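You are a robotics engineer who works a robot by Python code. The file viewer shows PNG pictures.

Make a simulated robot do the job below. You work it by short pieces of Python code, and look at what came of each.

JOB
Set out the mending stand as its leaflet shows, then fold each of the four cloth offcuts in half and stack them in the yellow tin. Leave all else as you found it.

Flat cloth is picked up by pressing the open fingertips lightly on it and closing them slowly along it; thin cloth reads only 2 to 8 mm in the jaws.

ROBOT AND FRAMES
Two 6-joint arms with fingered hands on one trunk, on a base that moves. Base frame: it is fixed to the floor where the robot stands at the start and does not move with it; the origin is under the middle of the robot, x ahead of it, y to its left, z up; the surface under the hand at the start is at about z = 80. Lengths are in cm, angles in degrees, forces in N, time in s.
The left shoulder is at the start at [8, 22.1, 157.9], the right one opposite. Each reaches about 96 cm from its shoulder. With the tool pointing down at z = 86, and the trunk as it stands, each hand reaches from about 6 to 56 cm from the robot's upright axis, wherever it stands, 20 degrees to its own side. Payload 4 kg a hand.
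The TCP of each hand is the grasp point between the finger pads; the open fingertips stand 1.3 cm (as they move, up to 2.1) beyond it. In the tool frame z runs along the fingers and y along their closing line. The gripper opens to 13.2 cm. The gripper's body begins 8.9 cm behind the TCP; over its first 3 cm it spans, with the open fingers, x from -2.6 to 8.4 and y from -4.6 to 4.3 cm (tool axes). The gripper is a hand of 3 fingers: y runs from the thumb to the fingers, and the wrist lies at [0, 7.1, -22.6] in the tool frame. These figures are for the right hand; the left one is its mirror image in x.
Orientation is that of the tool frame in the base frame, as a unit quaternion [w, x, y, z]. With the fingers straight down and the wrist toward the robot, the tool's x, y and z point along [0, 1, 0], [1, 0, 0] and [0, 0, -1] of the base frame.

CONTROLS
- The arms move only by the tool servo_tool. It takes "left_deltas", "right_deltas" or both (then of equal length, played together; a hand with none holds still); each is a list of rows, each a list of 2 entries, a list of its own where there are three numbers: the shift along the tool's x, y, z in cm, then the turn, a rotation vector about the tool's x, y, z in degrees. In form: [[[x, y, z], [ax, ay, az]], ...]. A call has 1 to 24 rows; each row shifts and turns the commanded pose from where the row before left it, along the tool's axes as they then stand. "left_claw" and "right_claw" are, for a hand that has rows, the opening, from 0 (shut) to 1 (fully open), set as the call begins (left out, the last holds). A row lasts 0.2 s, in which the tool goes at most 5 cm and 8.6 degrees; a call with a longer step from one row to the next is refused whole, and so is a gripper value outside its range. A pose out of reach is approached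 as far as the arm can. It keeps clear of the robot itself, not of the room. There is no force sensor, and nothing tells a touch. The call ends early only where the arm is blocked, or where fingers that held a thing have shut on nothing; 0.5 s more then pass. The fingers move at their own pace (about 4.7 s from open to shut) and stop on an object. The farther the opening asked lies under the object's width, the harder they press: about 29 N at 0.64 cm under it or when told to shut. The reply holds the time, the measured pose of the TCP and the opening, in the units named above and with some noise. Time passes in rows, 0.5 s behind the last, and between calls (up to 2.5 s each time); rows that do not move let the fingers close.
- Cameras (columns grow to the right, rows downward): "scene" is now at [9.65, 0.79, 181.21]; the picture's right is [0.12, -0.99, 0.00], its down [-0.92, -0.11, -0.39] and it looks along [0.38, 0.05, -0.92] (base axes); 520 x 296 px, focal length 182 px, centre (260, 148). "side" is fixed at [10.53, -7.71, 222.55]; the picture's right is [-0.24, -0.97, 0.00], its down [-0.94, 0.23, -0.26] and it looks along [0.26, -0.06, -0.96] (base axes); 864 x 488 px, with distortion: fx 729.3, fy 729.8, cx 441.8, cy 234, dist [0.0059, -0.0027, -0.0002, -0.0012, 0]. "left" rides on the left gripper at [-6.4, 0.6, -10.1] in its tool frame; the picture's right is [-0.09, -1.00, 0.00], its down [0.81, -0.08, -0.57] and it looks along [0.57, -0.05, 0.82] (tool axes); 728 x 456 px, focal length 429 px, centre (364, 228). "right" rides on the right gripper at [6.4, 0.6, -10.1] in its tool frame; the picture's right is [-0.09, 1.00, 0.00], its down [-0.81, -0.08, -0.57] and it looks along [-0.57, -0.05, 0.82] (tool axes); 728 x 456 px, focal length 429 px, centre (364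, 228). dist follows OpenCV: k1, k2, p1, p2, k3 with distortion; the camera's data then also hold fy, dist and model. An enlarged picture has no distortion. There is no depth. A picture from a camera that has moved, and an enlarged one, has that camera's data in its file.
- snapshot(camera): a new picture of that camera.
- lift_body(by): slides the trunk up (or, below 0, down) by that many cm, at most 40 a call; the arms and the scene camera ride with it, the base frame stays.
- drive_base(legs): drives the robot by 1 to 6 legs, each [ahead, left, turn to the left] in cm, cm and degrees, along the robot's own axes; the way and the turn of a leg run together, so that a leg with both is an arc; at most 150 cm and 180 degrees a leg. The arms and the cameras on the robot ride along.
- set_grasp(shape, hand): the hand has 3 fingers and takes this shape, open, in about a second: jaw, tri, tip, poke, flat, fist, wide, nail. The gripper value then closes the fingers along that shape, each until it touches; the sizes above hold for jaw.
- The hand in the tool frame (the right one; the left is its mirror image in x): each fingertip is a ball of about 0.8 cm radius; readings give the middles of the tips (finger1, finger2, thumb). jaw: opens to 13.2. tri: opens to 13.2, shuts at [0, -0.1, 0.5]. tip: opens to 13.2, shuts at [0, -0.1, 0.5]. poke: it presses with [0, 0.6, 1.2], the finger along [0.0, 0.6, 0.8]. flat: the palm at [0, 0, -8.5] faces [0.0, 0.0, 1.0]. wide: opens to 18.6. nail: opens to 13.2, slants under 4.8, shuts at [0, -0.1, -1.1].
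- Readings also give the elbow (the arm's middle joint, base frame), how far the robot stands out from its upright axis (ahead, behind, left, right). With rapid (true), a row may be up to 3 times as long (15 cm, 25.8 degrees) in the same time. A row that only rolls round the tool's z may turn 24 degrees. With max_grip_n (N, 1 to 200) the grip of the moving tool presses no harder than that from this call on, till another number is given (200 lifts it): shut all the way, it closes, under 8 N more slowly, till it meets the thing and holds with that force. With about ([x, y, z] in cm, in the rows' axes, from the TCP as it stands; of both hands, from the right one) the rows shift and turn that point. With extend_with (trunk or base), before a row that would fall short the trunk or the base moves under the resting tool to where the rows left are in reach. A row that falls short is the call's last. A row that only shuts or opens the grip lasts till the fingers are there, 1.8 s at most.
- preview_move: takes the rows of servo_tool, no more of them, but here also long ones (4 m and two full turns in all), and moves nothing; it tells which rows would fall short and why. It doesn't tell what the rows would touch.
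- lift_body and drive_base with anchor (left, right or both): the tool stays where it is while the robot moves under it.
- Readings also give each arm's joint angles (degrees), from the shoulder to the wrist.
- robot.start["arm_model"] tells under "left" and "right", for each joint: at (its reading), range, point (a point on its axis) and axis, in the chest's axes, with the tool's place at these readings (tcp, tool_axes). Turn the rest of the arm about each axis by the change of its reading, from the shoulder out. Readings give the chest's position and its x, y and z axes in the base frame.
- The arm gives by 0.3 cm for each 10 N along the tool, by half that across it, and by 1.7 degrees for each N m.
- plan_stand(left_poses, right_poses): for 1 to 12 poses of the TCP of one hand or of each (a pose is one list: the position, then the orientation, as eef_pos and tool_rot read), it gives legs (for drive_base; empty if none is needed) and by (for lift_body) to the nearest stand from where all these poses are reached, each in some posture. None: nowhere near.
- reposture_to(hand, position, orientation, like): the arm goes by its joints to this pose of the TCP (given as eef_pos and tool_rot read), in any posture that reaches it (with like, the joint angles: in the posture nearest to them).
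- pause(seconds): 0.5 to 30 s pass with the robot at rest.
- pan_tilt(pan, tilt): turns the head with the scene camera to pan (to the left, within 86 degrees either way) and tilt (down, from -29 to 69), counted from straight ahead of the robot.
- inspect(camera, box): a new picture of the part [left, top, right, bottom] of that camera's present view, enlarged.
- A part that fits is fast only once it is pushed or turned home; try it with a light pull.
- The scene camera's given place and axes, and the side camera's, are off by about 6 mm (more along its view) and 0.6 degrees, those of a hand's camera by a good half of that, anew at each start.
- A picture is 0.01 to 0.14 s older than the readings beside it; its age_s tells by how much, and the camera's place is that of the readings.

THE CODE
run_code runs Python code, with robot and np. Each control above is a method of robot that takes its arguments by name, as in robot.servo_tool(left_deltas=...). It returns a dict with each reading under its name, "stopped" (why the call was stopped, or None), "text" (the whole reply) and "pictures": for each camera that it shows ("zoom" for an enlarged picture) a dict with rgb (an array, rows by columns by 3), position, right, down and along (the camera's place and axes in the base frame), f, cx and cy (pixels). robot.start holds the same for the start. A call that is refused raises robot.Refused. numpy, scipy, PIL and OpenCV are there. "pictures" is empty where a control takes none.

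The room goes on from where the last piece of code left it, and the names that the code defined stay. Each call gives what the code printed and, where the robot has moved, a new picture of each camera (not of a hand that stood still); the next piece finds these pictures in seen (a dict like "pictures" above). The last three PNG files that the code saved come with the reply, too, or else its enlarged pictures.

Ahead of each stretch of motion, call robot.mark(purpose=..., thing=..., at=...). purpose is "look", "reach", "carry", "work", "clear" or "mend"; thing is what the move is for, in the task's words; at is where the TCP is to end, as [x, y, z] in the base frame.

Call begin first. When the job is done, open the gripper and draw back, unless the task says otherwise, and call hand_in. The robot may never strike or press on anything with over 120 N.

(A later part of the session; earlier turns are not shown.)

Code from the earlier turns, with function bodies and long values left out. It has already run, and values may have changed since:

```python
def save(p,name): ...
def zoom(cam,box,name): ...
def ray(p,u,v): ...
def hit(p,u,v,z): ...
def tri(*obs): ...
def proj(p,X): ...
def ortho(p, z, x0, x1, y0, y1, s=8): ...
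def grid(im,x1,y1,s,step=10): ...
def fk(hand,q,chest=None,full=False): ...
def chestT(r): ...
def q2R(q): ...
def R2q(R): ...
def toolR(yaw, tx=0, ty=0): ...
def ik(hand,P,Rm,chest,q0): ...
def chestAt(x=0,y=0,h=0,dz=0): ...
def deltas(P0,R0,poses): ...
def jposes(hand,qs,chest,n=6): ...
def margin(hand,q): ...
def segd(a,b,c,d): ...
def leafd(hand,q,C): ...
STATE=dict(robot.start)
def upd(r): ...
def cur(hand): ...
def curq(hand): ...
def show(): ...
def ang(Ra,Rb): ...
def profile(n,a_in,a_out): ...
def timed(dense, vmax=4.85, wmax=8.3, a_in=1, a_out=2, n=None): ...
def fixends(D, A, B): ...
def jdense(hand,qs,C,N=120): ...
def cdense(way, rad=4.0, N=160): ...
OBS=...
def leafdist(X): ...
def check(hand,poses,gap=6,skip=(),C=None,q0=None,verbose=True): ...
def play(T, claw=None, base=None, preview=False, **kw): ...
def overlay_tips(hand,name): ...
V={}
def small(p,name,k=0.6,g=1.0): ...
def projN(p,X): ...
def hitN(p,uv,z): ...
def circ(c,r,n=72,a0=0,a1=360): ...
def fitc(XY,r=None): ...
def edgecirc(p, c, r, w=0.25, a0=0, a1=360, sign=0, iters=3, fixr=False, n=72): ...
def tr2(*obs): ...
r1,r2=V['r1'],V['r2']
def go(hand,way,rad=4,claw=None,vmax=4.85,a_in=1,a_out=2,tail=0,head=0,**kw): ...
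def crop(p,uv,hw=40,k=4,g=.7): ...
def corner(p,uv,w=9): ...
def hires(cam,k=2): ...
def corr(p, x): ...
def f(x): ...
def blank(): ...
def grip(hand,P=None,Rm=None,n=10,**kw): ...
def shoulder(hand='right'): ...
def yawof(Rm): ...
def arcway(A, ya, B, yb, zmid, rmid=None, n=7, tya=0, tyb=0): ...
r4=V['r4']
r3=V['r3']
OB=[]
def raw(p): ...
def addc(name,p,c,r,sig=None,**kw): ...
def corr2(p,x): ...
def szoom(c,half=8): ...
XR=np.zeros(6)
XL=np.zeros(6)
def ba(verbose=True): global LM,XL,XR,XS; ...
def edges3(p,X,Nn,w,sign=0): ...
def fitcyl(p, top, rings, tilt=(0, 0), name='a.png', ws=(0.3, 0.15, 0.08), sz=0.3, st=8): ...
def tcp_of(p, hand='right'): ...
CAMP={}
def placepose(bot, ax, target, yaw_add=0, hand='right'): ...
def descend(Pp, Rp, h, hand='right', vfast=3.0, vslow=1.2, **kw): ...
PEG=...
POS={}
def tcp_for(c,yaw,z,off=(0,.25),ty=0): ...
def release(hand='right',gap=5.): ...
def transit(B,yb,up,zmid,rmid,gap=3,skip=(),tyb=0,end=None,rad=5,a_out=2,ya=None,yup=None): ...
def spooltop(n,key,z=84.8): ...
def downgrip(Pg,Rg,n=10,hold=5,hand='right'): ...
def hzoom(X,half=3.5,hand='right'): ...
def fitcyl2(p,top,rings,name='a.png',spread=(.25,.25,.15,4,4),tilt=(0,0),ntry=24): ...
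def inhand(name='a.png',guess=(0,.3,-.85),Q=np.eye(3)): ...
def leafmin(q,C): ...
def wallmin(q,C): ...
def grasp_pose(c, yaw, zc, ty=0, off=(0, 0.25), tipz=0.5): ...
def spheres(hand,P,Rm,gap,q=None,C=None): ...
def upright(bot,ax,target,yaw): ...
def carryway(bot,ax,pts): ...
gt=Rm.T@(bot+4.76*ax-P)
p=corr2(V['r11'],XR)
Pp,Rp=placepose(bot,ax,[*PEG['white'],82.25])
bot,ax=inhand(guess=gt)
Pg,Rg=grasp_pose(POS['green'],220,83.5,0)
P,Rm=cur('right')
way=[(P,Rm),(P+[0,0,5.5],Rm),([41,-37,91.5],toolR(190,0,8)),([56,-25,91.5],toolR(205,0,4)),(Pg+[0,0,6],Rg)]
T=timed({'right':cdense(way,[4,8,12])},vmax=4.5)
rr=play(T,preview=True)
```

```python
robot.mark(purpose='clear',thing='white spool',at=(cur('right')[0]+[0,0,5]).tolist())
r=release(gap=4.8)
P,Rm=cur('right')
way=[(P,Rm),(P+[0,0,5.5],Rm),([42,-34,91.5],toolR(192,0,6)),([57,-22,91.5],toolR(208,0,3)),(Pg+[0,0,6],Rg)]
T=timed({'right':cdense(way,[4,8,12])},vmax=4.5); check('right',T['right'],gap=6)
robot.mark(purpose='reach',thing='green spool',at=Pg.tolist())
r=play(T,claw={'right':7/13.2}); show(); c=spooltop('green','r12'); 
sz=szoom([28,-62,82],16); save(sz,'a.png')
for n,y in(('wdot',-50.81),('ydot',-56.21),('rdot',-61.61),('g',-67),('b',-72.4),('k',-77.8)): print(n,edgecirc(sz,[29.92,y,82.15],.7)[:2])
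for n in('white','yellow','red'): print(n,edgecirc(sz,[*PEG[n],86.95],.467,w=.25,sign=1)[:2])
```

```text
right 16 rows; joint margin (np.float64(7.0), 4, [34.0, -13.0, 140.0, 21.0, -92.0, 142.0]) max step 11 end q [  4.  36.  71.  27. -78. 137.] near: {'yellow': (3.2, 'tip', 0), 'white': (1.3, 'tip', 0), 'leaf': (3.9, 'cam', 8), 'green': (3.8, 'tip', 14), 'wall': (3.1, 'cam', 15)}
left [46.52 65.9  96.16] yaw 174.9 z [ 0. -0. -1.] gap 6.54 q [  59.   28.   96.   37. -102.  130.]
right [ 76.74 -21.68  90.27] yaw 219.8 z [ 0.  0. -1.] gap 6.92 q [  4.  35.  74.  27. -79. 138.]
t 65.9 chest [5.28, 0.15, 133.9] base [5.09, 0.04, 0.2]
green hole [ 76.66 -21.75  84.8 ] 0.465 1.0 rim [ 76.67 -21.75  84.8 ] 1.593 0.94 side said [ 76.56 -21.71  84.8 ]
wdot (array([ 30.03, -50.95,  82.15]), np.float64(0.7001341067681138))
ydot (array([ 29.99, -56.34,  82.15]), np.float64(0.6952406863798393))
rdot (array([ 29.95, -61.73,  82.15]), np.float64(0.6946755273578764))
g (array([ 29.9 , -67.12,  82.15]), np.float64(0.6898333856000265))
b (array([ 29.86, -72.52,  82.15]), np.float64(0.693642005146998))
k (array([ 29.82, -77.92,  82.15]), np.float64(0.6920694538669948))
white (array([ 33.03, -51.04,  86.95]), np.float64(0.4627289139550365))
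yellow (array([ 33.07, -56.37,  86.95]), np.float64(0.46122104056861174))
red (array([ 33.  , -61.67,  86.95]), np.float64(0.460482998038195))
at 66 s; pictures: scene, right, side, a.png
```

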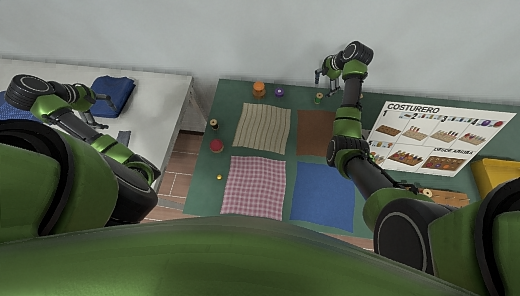

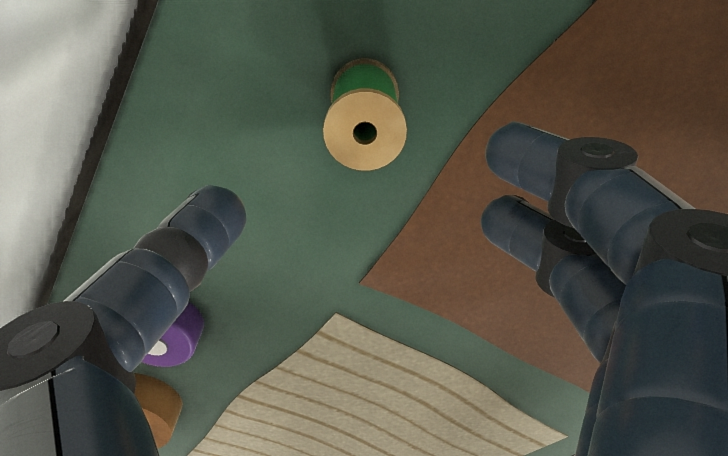

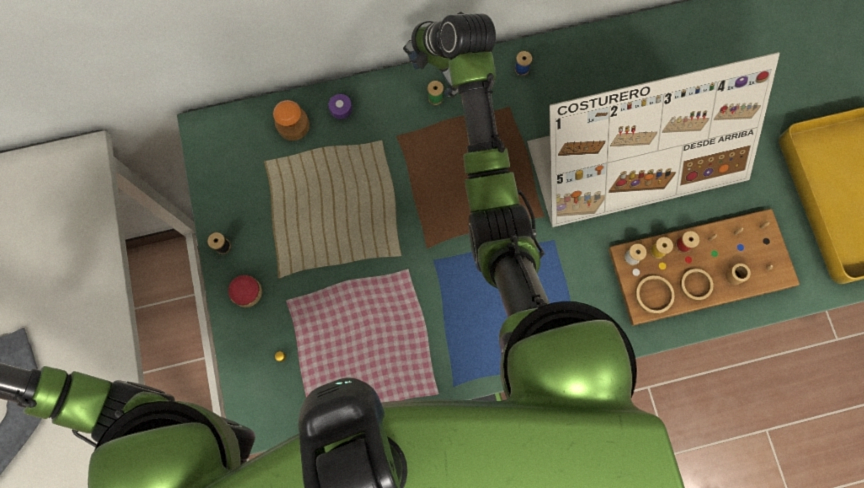

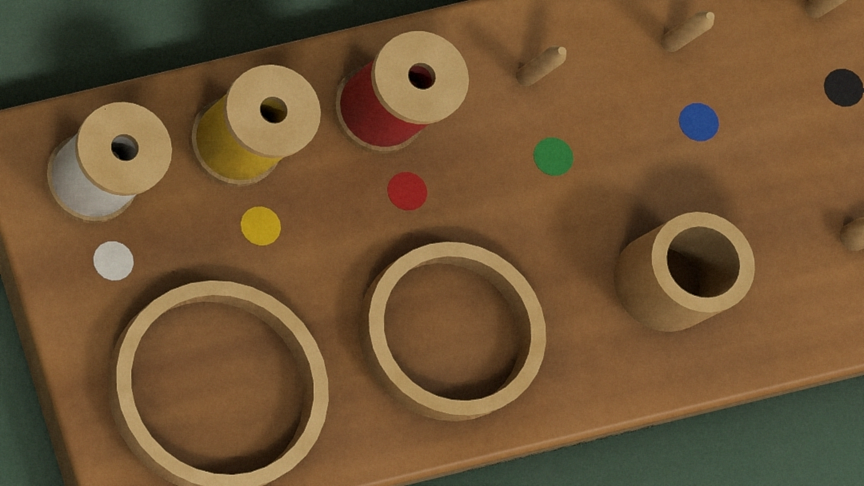

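```python
p=corr2(V['r12'],XR); print('table back',hit(p,2*157,2*2,80.05),hit(p,2*51,2*303,80.05),'wall foot at z8',hit(p,2*139,2*2,8),hit(p,2*38,2*303,8))
OB[:]=[o for o in OB]  # the stand's marks before the slide stay valid for calibration
PEG.update(green=np.array([32.90,-67.14]),blue=np.array([32.86,-72.54]),black=np.array([32.82,-77.94]))
Pg,Rg=grasp_pose(c,220,83.5,0); r=downgrip(Pg,Rg)
P,Rm=cur('right'); bot,ax=inhand(guess=Rm.T@(c-P)); gt=Rm.T@(bot+4.76*ax-P)
del OBS['green']; HELD=(Rm.T@(bot+1.2*ax-P),1.8)
way=carryway(bot,ax,[(*bot[:2],85.5,220),(57,-22,87,208),(42,-34,88.5,192),(35,-50,89.3,183),(*PEG['green'],88.8,179)])
T=timed({'right':cdense(way,[4,12,9,8])},vmax=4.6); check('right',T['right'],gap=3); rr=play(T,preview=True)
```

```text
table back [ 86.1  -19.99  80.05] [85.92  1.37 80.05] wall foot at z8 [109.45   7.17   8.  ] [108.99 104.65   8.  ]
left [46.53 65.9  96.15] yaw 174.9 z [ 0. -0. -1.] gap 6.54 q [  59.   28.   96.   37. -102.  130.]
right [ 76.86 -21.61  84.02] yaw 219.8 z [ 0.  0. -1.] gap 2.39 q [  4.  34.  66.  28. -70. 133.]
t 68.2 chest [5.29, 0.15, 133.9] base [5.09, 0.04, 0.2]
[[1.21, 2.09, 0.48], [-1.17, 1.87, 0.49], [0.03, -2.01, 0.4]]
top [ 76.7  -21.84  84.89] tilt [1.28 0.17] scores [np.float64(0.97), np.float64(0.97), np.float64(0.97), np.float64(0.97), np.float64(0.97), np.float64(0.97)]
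top in tool [ 0.08  0.27 -0.87] bottom in tool [-0.01  0.23  3.89] bottom [ 76.69 -21.74  80.13]
right 19 rows; joint margin (np.float64(8.4), 14, [64.0, 4.0, 125.0, 37.0, -107.0, 131.0]) max step 12 end q [  73.   19.  104.   38. -104.  124.] near: {'wall': (3.1, 'cam', 0), 'table': (1.7, 'held', 0), 'leaf': (3.2, 'cam', 7), 'white': (1.8, 'held', 13), 'yellow': (1.7, 'held', 15), 'red': (1.4, 'held', 16)}
['every row is in reach']
at 68 s; pictures: scene, right, side, a.png
```

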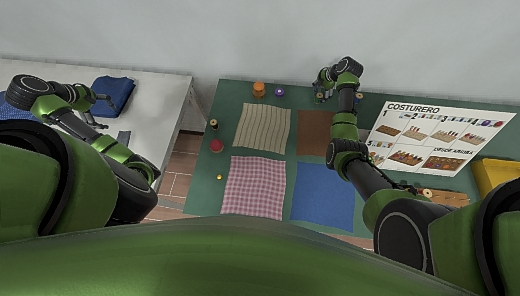

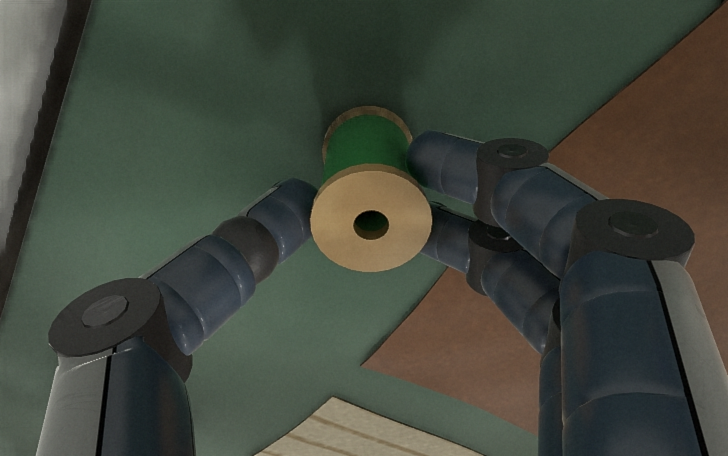

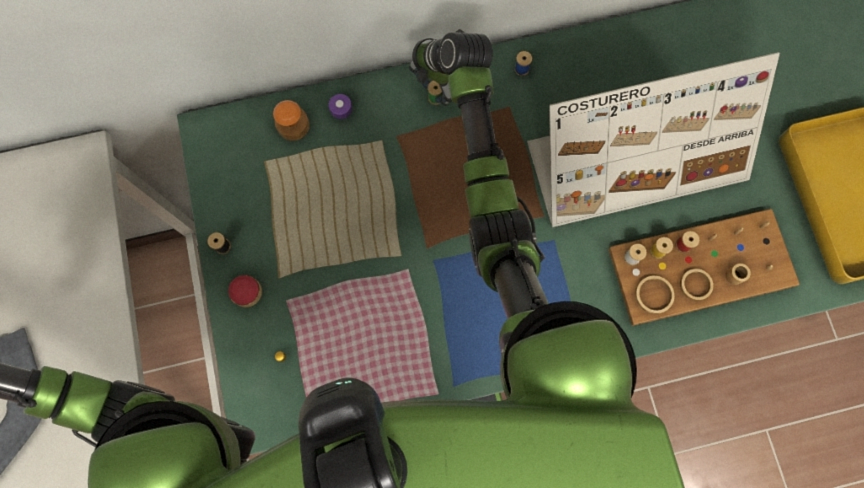

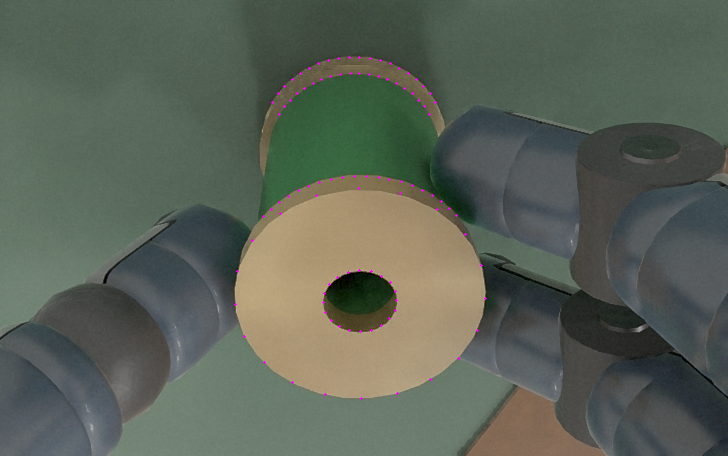

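```python
robot.mark(purpose='carry',thing='green spool',at=upright(bot,ax,[*PEG['green'],82.2],179)[0].tolist())
r=play(T); show(); bot,ax=inhand(guess=gt)
z=hzoom([31,PEG['green'][1],82.15],4); cd=edgecirc(z,[29.9,PEG['green'][1],82.15],.7); print(cd[0],cd[1],cd[3])
if cd[3]>.9 and np.linalg.norm(cd[0][:2]+[3,0]-PEG['green'])<.25 and not r['stopped']:
    PEG['green']=(PEG['green']+cd[0][:2]+[3.0,-.02])/2
    Pp,Rp=placepose(bot,ax,[*PEG['green'],82.25]); r=descend(Pp,Rp,4.2); show(); bot,ax=inhand('b.png',guess=gt)
```

```text
left [46.52 65.8  96.21] yaw 174.9 z [ 0.  0. -1.] gap 6.54 q [  59.   28.   96.   36. -101.  130.]
right [ 33.35 -67.15  92.9 ] yaw 179.3 z [-0.01 -0.02 -1.  ] gap 2.32 q [  73.   19.  105.   38. -105.  124.]
t 73.2 chest [5.12, 0.01, 133.9] base [5.09, 0.04, 0.2]
top [ 33.05 -67.54  93.76] tilt [ 0.66 -1.32] scores [np.float64(0.92), np.float64(0.92), np.float64(0.92), np.float64(0.92), np.float64(0.92), np.float64(0.92)]
top in tool [ 0.42  0.3  -0.85] bottom in tool [0.25 0.14 3.91] bottom [ 33.16 -67.49  89.  ]
[ 29.92 -67.15  82.15] 0.6961764242198758 1.0
left [46.52 65.82 96.21] yaw 174.9 z [ 0.  0. -1.] gap 6.54 q [  59.   28.   96.   36. -101.  130.]
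right [ 33.19 -66.76  86.19] yaw 179.3 z [-0.03 -0.04 -1.  ] gap 2.32 q [ 73.  15.  99.  36. -97. 117.]
t 75.0 chest [5.12, 0.02, 133.9] base [5.09, 0.04, 0.2]
top [ 32.92 -67.15  87.07] tilt [-0.13 -0.17] scores [np.float64(0.9), np.float64(0.9), np.float64(0.9), np.float64(0.9), np.float64(0.9), np.float64(0.9)]
top in tool [ 0.42  0.3  -0.86] bottom in tool [0.26 0.14 3.89] bottom [ 32.93 -67.16  82.31]
at 75 s; pictures: scene, right, side, a.png, b.png
```

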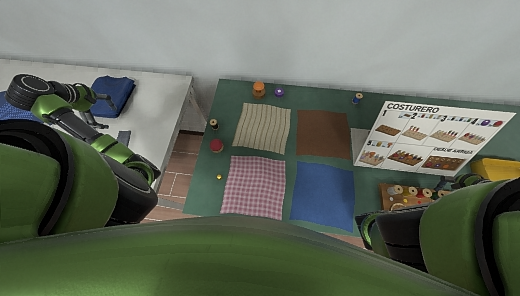

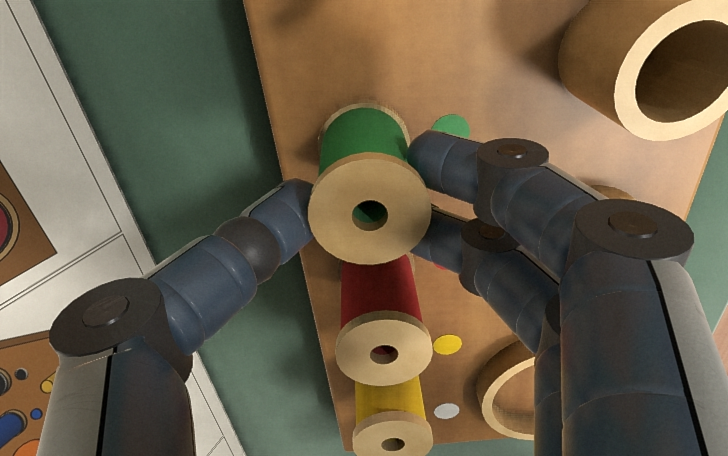

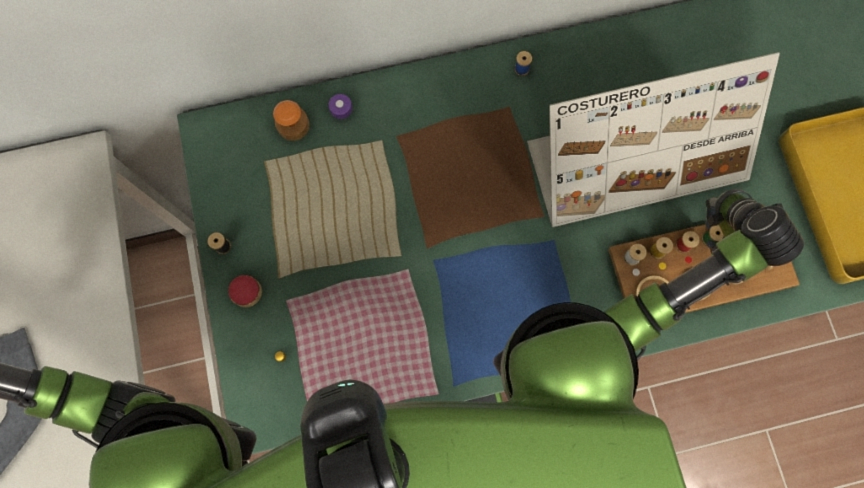

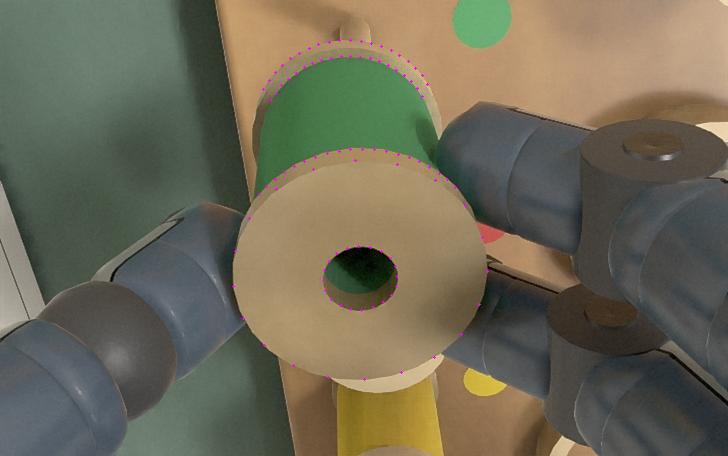

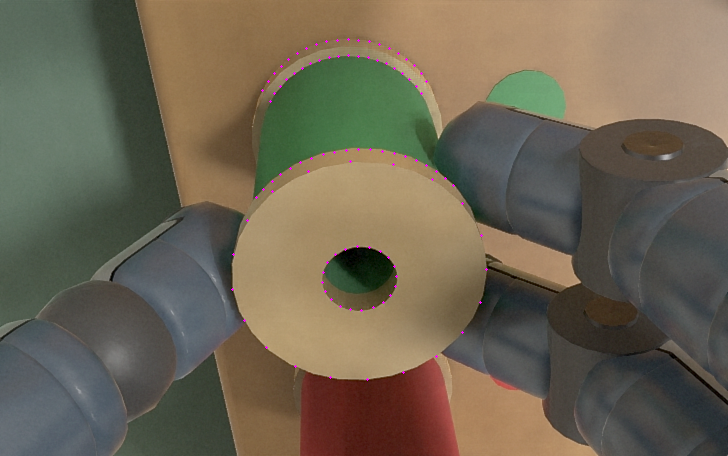

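```python
OBS['green']=(*PEG['green'],1.6,86.95); HELD=None; OBS['socket']=(24.5,-69.4,1.8,85.9)
Pg,Rg=grasp_pose(POS['blue'],182,83.35,24); print(Pg)
P,Rm=cur('right')
def blueway(P,Rm):
    return [(P,Rm),(P+[0,0,5.5],Rm),([35.5,-50,91.5],toolR(183,0,3)),([43,-33,91.5],toolR(191,0,7)),([60,-26,91.5],toolR(194,0,15)),([72,-31,91],toolR(188,0,22)),(Pg+[0,0,5],Rg)]
T=timed({'right':cdense(blueway(P,Rm),[4,8,9,8,7])},vmax=4.7); Q=check('right',T['right'],gap=6); rr=play(T,preview=True)
C=chestT(STATE); print([round(leafmin(q,C),1) for q in Q]); check('right',[(Pg+[0,0,h],Rg) for h in(4,2,0)],gap=6,q0=Q[-1]); blank()
```

```text
[ 79.01 -41.14  83.81]
right 19 rows; joint margin (np.float64(8.3), 7, [33.0, -12.0, 139.0, 21.0, -92.0, 144.0]) max step 11 end q [ 10.  37.  64. -12. -57. 162.] near: {'green': (1.3, 'tip', 0), 'socket': (2.9, 'tip', 0), 'red': (2.9, 'tip', 0), 'yellow': (3.0, 'tip', 3), 'white': (2.8, 'tip', 4), 'leaf': (3.0, 'tip', 7), 'blue': (2.5, 'tip', 18), 'wall': (1.6, 'kn', 18)}
['every row is in reach']
[np.float64(8.5), np.float64(9.7), np.float64(9.2), np.float64(8.5), np.float64(7.6), np.float64(6.3), np.float64(4.8), np.float64(3.0), np.float64(3.8), np.float64(5.0), np.float64(3.1), np.float64(3.5), np.float64(5.3), np.float64(7.6), np.float64(10.1), np.float64(8.6), np.float64(6.2), np.float64(4.7), np.float64(4.0)]
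right 3 rows; joint margin (np.float64(7.9), 2, [10.0, 37.0, 56.0, -13.0, -49.0, 164.0]) max step 3 end q [ 10.  37.  56. -13. -49. 164.] near: {'blue': (1.2, 'tip', 1), 'wall': (1.6, 'kn', 0), 'leaf': (3.6, 'fore', 1), 'table': (1.6, 'tip', 2)}
at 75 s; pictures: scene, side, a.png
```

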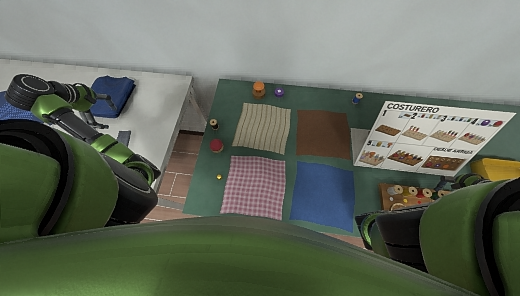

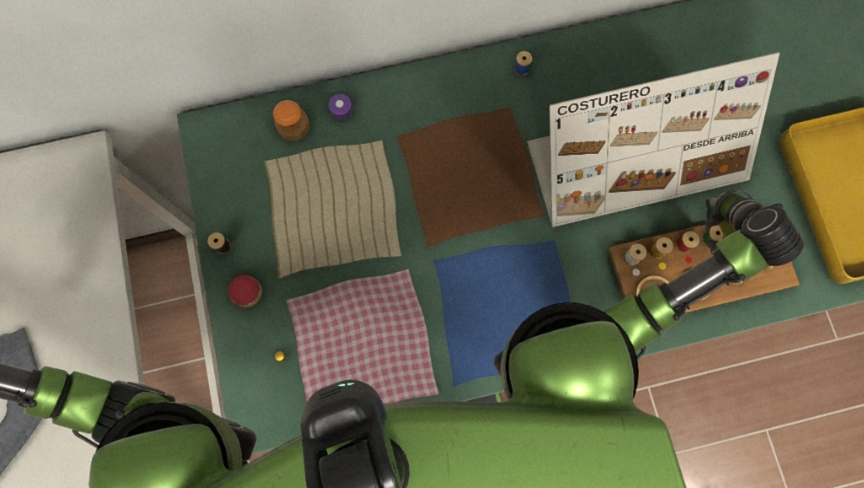

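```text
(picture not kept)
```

```python
def toolhit(p,u,v,x,hand='right'):
    P,Rm=tcp_of(p,hand); o,d=ray(corr(p,XR if hand=='right' else XL),u,v); o=Rm.T@(o-P); d=Rm.T@d; return o+d*(x-o[0])/d[0]
print('gap6.57 f1 distal',toolhit(r2,1185*1.5,298*1.5,2.15),'f1 mid',toolhit(r2,1420*1.5,470*1.5,2.3),'thumb mid',toolhit(r2,72*1.5,675*1.5,1.1),toolhit(r2,72*1.5,675*1.5,1.4),'thumb cap edge',toolhit(r2,190*1.5,630*1.5,1.1))
print('gap4.7 thumb mid',toolhit(r3,68*2,325*2,1.1),'edge',toolhit(r3,8*2,352*2,1.1),'f1 mid',toolhit(r3,678*2,228*2,2.3))
print('gap2.2 thumb mid',toolhit(r4,228*1.5,617*1.5,1.1),'edge',toolhit(r4,116*1.5,668*1.5,1.1))
l0=V['l0'];  print('wall foot',[hit(corr(l0,XL),u*2,v*2,0) for u,v in((392,200),(398,330))],[hit(corr(l0,XL),u*2,v*2,8) for u,v in((374,185),(384,335))])
l2=V['l2']; print([hit(l2,u/.6,v/.6,0) for u,v in((905,462),(880,565))],[hit(l2,u/.6,v/.6,8) for u,v in((922,462),(897,565))])
z=szoom([84,-30,85],16); save(z,'a.png')
```

```text
gap6.57 f1 distal [ 2.15  5.13 -1.6 ] f1 mid [ 2.3   5.34 -4.97] thumb mid [ 1.1  -5.72 -4.95] [ 1.4  -5.37 -5.24] thumb cap edge [ 1.1  -4.89 -4.49]
gap4.7 thumb mid [ 1.1  -5.28 -4.7 ] edge [ 1.1  -6.04 -5.25] f1 mid [ 2.3   5.02 -4.74]
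gap2.2 thumb mid [ 1.1  -4.59 -4.36] edge [ 1.1  -5.35 -4.91]
wall foot [array([85.32, 70.1 ,  0.  ]), array([85.34, 98.22,  0.  ])] [array([86.43, 64.26,  8.  ]), array([86.33, 94.05,  8.  ])]
[array([ 88.32, -16.81,   0.  ]), array([ 88.34, -43.75,   0.  ])] [array([ 87.84, -10.34,   8.  ]), array([ 88.18, -35.33,   8.  ])]
at 75 s; pictures: a.png
```

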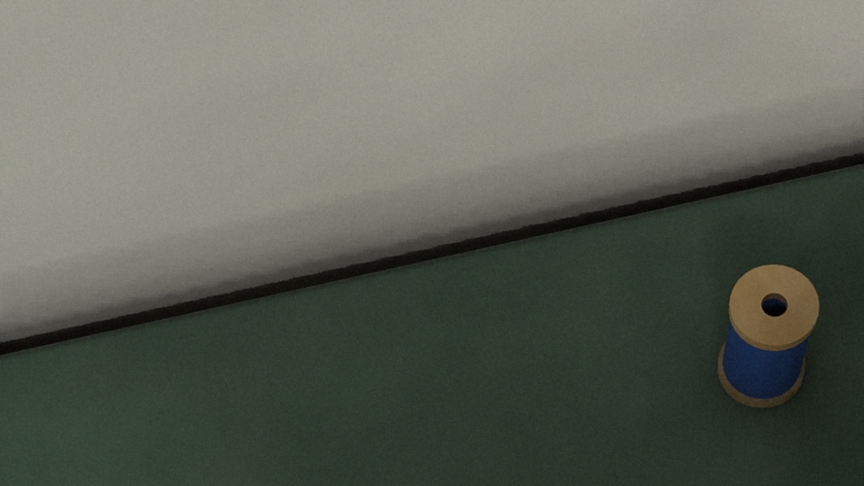

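```python
WALL=86.9
def _sph(hand,P,Rm,gap,q=None,C=None):
    s=1 if hand=='right' else -1; g=gap/2+.8; kn=4.0+.26*gap; dj=min(g+1.2,7.3)
    L=[('tip',(1.2,g,.5),.85),('tip',(-1.2,g,.5),.85),('tip',(0,-g,.5),.85),
       ('fing',(1.2,dj,-1.6),1.1),('fing',(-1.2,dj,-1.6),1.1),('fing',(0,-dj,-1.6),1.1),
       ('kn',(1.3,kn,-4.8),1.2),('kn',(-1.3,kn,-4.8),1.2),('kn',(0,-kn,-4.8),1.2),('body',(0,0,-11),4.6),('body',(0,3,-17),4.3),('cam',(6.9*s,.6,-10.8),2.4),('cam',(6*s,1,-15),2.)]
    out=[(n,P+Rm@np.array(c),r) for n,c,r in L]; W=P+Rm@np.array([0,7.1,-22.6]); out.append(('wrist',W,5.))
    if q is not None:
        T,p=fk(hand,q,C,True)
        for t in np.linspace(0,1,14): out.append(('fore',p[3]*(1-t)+W*t,4.2 if t>.55 else (3.6 if t>.35 else 5.2)))
    return out
robot.mark(purpose='clear',thing='green spool',at=(cur('right')[0]+[0,0,5]).tolist())
r=release(gap=4.8)
P,Rm=cur('right'); way=blueway(P,Rm); way[-1]=(Pg+[-.3,0,5],Rg); way[3]=([42,-32,91.5],toolR(191,0,7)); way[4]=([60,-25,91.5],toolR(194,0,15))
T=timed({'right':cdense(way,[4,8,9,8,7])},vmax=4.5); Q=check('right',T['right'],gap=5.4)
robot.mark(purpose='reach',thing='blue spool',at=Pg.tolist())
r=play(T,claw={'right':5.4/13.2}); show(); c=spooltop('blue','r13'); z=szoom([66,-38,100],22); save(z,'a.png')
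```

```text
right 20 rows; joint margin (np.float64(7.2), 8, [26.0, -13.0, 140.0, 17.0, -89.0, 148.0]) max step 11 end q [ 10.  36.  65. -12. -58. 162.] near: {'green': (1.2, 'tip', 0), 'socket': (3.3, 'tip', 0), 'red': (2.7, 'tip', 0), 'yellow': (3.4, 'tip', 3), 'white': (3.2, 'tip', 4), 'blue': (2.9, 'tip', 19), 'wall': (1.7, 'kn', 19), 'leaf': (4.0, 'fore', 19)}
left [46.53 65.89 96.16] yaw 174.9 z [ 0. -0. -1.] gap 6.54 q [  59.   28.   96.   37. -102.  130.]
right [ 78.82 -41.22  88.7 ] yaw 182.0 z [ 0.01 -0.4  -0.92] gap 5.4 q [ 10.  36.  67. -11. -58. 161.]
t 81.3 chest [5.29, 0.12, 133.9] base [5.09, 0.04, 0.2]
blue hole [ 78.77 -41.35  84.8 ] 0.465 1.0 rim [ 78.77 -41.36  84.8 ] 1.595 0.99 side said [ 78.77 -41.35  84.8 ]
at 81 s; pictures: scene, right, side, a.png
```

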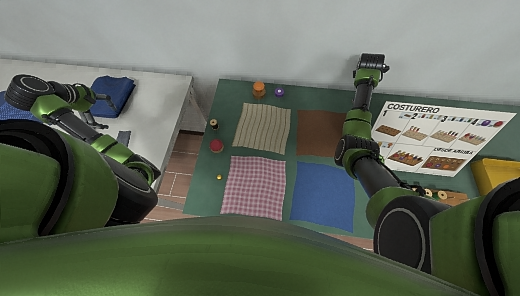

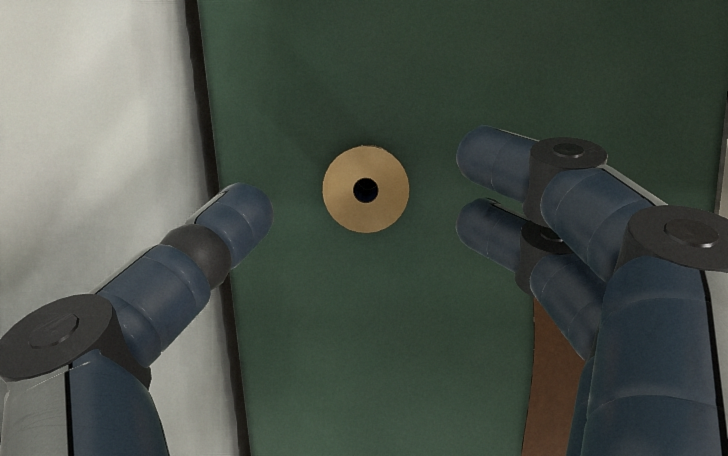

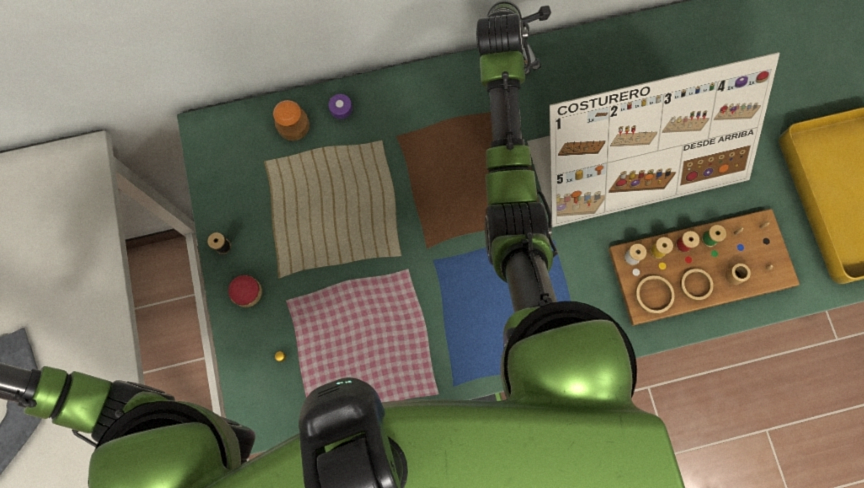

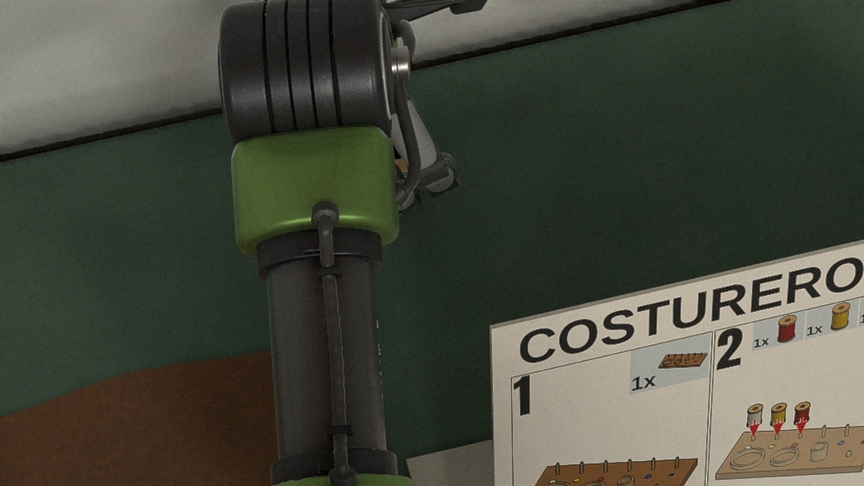

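```python
Pg,Rg=grasp_pose(c,182,83.3,24,off=(0,.2))
r=go('right',[(Pg+[0,0,2.5],Rg),(Pg,Rg)],rad=1,vmax=2.6,a_in=0,a_out=1)
r=play({'right':[cur('right')]},claw={'right':0},max_grip_n=10); show(); print(STATE['right_fingertips'])
P,Rm=cur('right'); bot,ax=inhand(guess=Rm.T@(c-P)); gt=Rm.T@(bot+4.76*ax-P)
del OBS['blue']; HELD=(Rm.T@(bot+1.2*ax-P),1.8)
way=carryway(bot,ax,[(*bot[:2],85,182),(72,-31,86,188),(60,-25.5,87,194),(44,-35,88.5,191),(36,-52,89.5,184),(*PEG['blue'],88.8,180)])
T=timed({'right':cdense(way,[3,7,8,9,8])},vmax=4.6); check('right',T['right'],gap=3); rr=play(T,preview=True)
```

```text
left [46.53 65.89 96.16] yaw 174.9 z [ 0. -0. -1.] gap 6.54 q [  59.   28.   96.   37. -102.  130.]
right [ 78.94 -41.26  83.71] yaw 182.0 z [ 0.01 -0.41 -0.91] gap 2.51 q [ 10.  36.  59. -13. -50. 163.]
t 84.5 chest [5.29, 0.12, 133.9] base [5.09, 0.04, 0.2]
[[1.21, 1.84, 0.49], [-1.19, 2.12, 0.46], [-0.02, -2.0, 0.4]]
top [ 78.65 -41.15  84.88] tilt [-1.32 -1.54] scores [np.float64(0.89), np.float64(0.89), np.float64(0.89), np.float64(0.89), np.float64(0.89), np.float64(0.89)]
top in tool [ 0.37  0.29 -1.12] bottom in tool [-1.48  0.15  3.26] bottom [ 78.78 -41.26  80.13]
right 21 rows; joint margin (np.float64(6.6), 12, [33.0, -15.0, 140.0, 10.0, -83.0, 133.0]) max step 10 end q [ 72.  14. 107.  30. -89. 108.] near: {'wall': (1.9, 'kn', 0), 'leaf': (2.2, 'held', 10), 'table': (1.7, 'held', 0), 'white': (2.5, 'held', 14), 'yellow': (2.1, 'held', 15), 'red': (1.7, 'held', 17), 'green': (1.4, 'held', 18)}
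['every row is in reach']
at 85 s; pictures: scene, right, side, a.png
```

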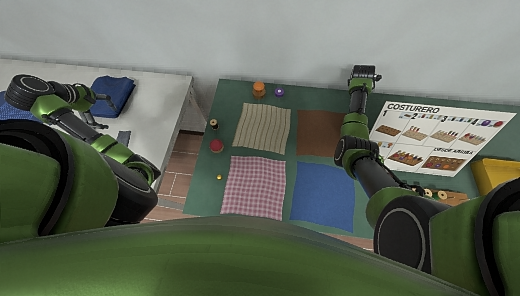

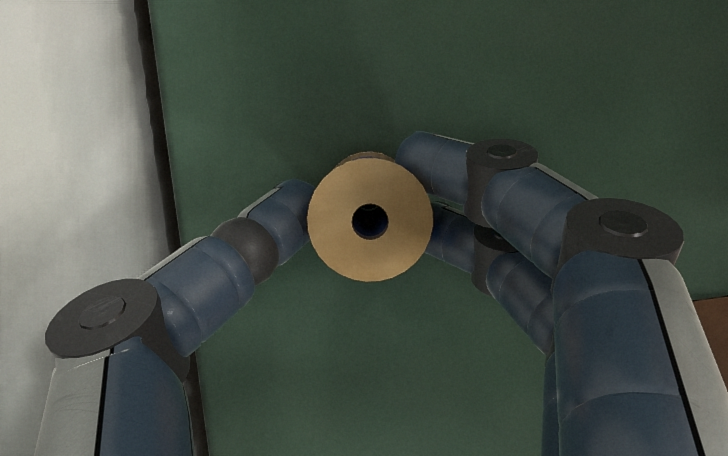

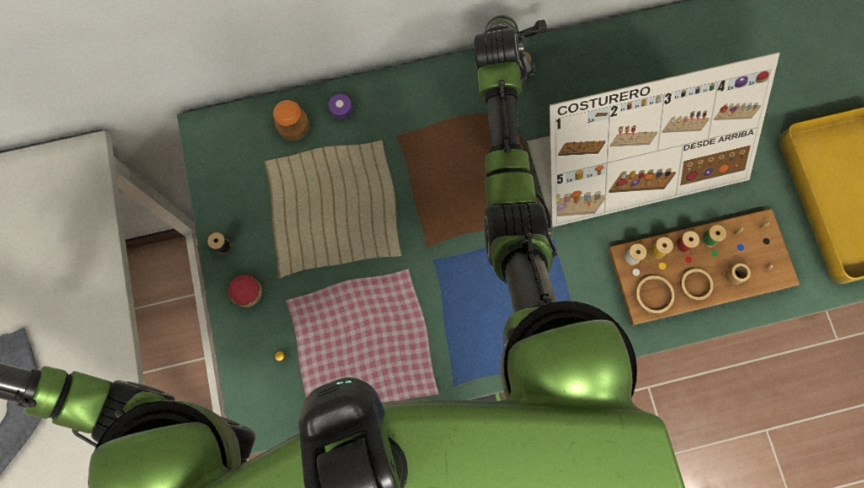

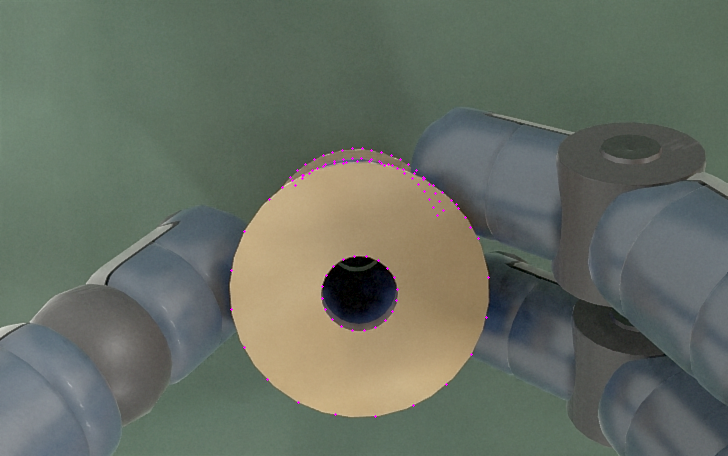

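```python
way=carryway(bot,ax,[(*bot[:2],85,182),(72,-31,86,188),(60,-25.5,87,194),(43.3,-33.5,88.5,191),(35.8,-52,89.5,184),(*PEG['blue'],88.8,180)])
T=timed({'right':cdense(way,[3,7,8,8,8])},vmax=4.5); check('right',T['right'],gap=3)
robot.mark(purpose='carry',thing='blue spool',at=upright(bot,ax,[*PEG['blue'],82.2],180)[0].tolist())
r=play(T); show(); bot,ax=inhand(guess=gt)
V['r14']=hires('right',2); p=corr2(V['r14'],XR)
for n,c0,rr_ in(('kdot',[29.82,-77.92,82.15],.7),('bdot',[29.86,-72.52,82.15],.7),('socket',[24.5,-69.5,85.8],1.25),('thimble peg',[24.4,-76.3,83.6],.2)):
    cd=edgecirc(p,c0,rr_,w=min(.3,rr_*.8)); print(n,cd[0],cd[1],cd[3])
small(V['r14'],'b.png',1,.7)
```

```text
right 21 rows; joint margin (np.float64(5.4), 11, [22.0, -17.0, 142.0, 4.0, -81.0, 141.0]) max step 10 end q [ 72.  14. 107.  30. -89. 108.] near: {'wall': (1.9, 'kn', 0), 'leaf': (3.4, 'held', 10), 'table': (1.8, 'held', 0), 'white': (2.4, 'held', 14), 'yellow': (2.1, 'held', 15), 'red': (1.7, 'held', 17), 'green': (1.4, 'held', 18)}
left [46.52 65.82 96.21] yaw 174.9 z [ 0.  0. -1.] gap 6.54 q [  59.   28.   96.   36. -101.  130.]
right [ 33.03 -72.52  92.22] yaw 180.0 z [-0.03 -0.39 -0.92] gap 2.47 q [ 72.  14. 108.  30. -89. 108.]
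t 90.0 chest [5.12, 0.02, 133.9] base [5.09, 0.04, 0.2]
top [ 32.81 -72.43  93.4 ] tilt [0.01 0.56] scores [np.float64(0.84), np.float64(0.84), np.float64(0.84), np.float64(0.84), np.float64(0.84), np.float64(0.84)]
top in tool [ 0.37  0.25 -1.12] bottom in tool [-1.47  0.17  3.27] bottom [ 32.76 -72.43  88.64]
kdot [ 29.84 -77.97  82.15] 0.6938960046923166 1.0
bdot [ 30.02 -72.48  82.15] 0.4837183675485664 0.67
socket [ 24.63 -69.6   85.8 ] 1.1991725552707972 0.6
thimble peg [ 24.57 -76.45  83.6 ] 0.2152632703232843 0.94
at 90 s; pictures: scene, right, side, a.png, b.png
```

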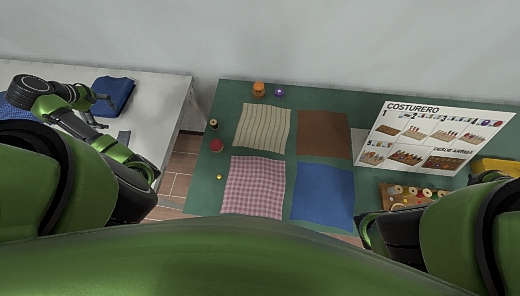

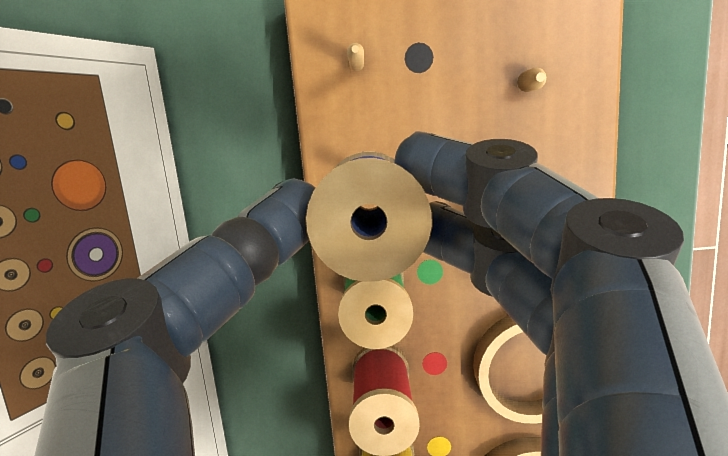

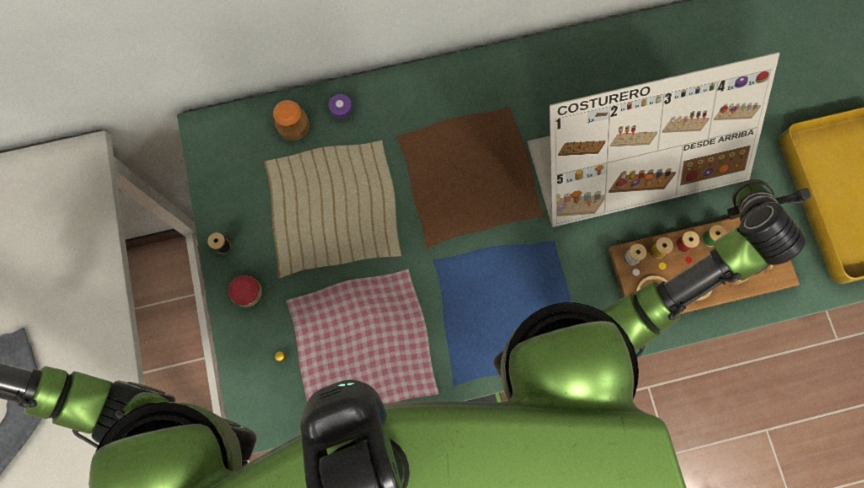

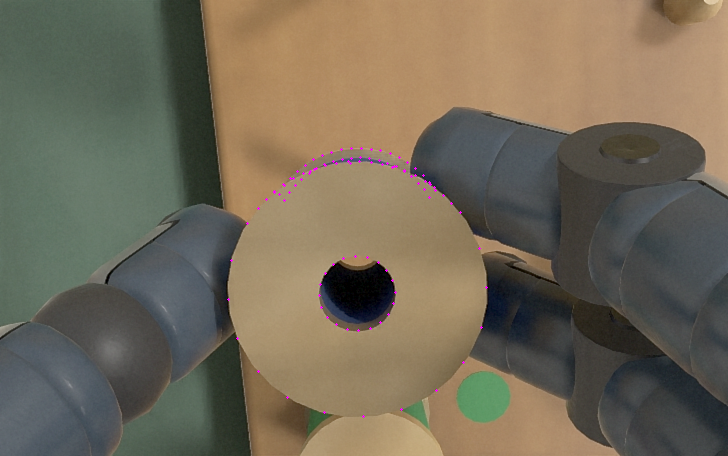

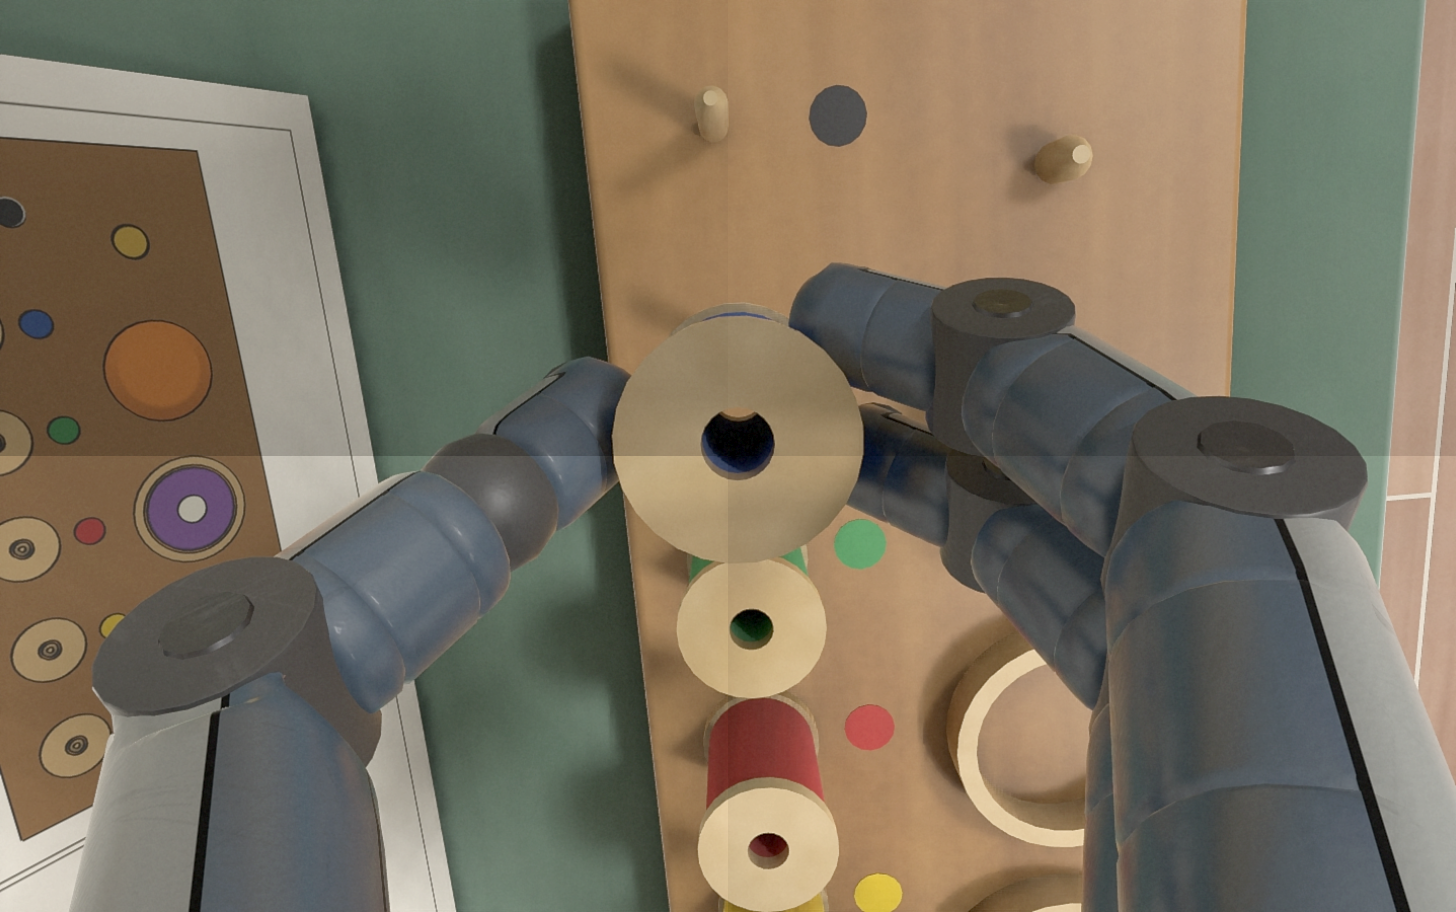

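```python
PEG['blue']=np.array([32.87,-72.57]); PEG['black']=np.array([32.83,-77.97])
TP_obs=[(p,(1081,154))]; print('black tip',hit(p,709.5,97,85.75))
Pp,Rp=placepose(bot,ax,[*PEG['blue'],82.25]); r=descend(Pp,Rp,4.2); show(); bot,ax=inhand(guess=gt)
V['r15']=hires('right',2); small(V['r15'],'b.png',1,.7)
OBS['blue']=(*PEG['blue'],1.6,86.95); HELD=None
Pg,Rg=grasp_pose(POS['black'],255,83.5,0); P,Rm=cur('right')
way=[(P,Rm),(P+[0,0,5.5],toolR(180,0,20)),([36.5,-50,91.5],toolR(186,0,10)),([45,-27,91.5],toolR(205,0,4)),([52,3,91],toolR(235)),(Pg+[0,0,6],Rg)]
T=timed({'right':cdense(way,[4,10,12,12])},vmax=4.9,a_out=1); check('right',T['right'],gap=6); rr=play(T,preview=True)
```

```text
black tip [ 32.85 -78.    85.75]
left [46.52 65.82 96.21] yaw 174.9 z [ 0.  0. -1.] gap 6.54 q [  59.   28.   96.   36. -101.  130.]
right [ 33.1  -72.64  85.92] yaw 180.0 z [-0.02 -0.39 -0.92] gap 2.47 q [ 72.  11. 101.  31. -80. 102.]
t 91.8 chest [5.12, 0.03, 133.9] base [5.09, 0.04, 0.2]
top [ 32.88 -72.55  87.07] tilt [-0.09 -0.1 ] scores [np.float64(0.89), np.float64(0.89), np.float64(0.89), np.float64(0.89), np.float64(0.89), np.float64(0.89)]
top in tool [ 0.36  0.24 -1.09] bottom in tool [-1.48  0.14  3.3 ] bottom [ 32.89 -72.56  82.31]
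right 23 rows; joint margin (np.float64(7.9), 9, [24.0, -12.0, 139.0, 24.0, -93.0, 142.0]) max step 11 end q [-46.  37.  70.  19. -71. 151.] near: {'blue': (1.3, 'tip', 0), 'green': (3.2, 'tip', 1), 'socket': (3.0, 'tip', 0), 'red': (3.2, 'tip', 2), 'yellow': (3.0, 'tip', 4), 'white': (3.0, 'tip', 5), 'leaf': (3.9, 'tip', 8), 'black': (3.9, 'tip', 21)}
['every row is in reach']
at 92 s; pictures: scene, right, side, a.png, b.png
```

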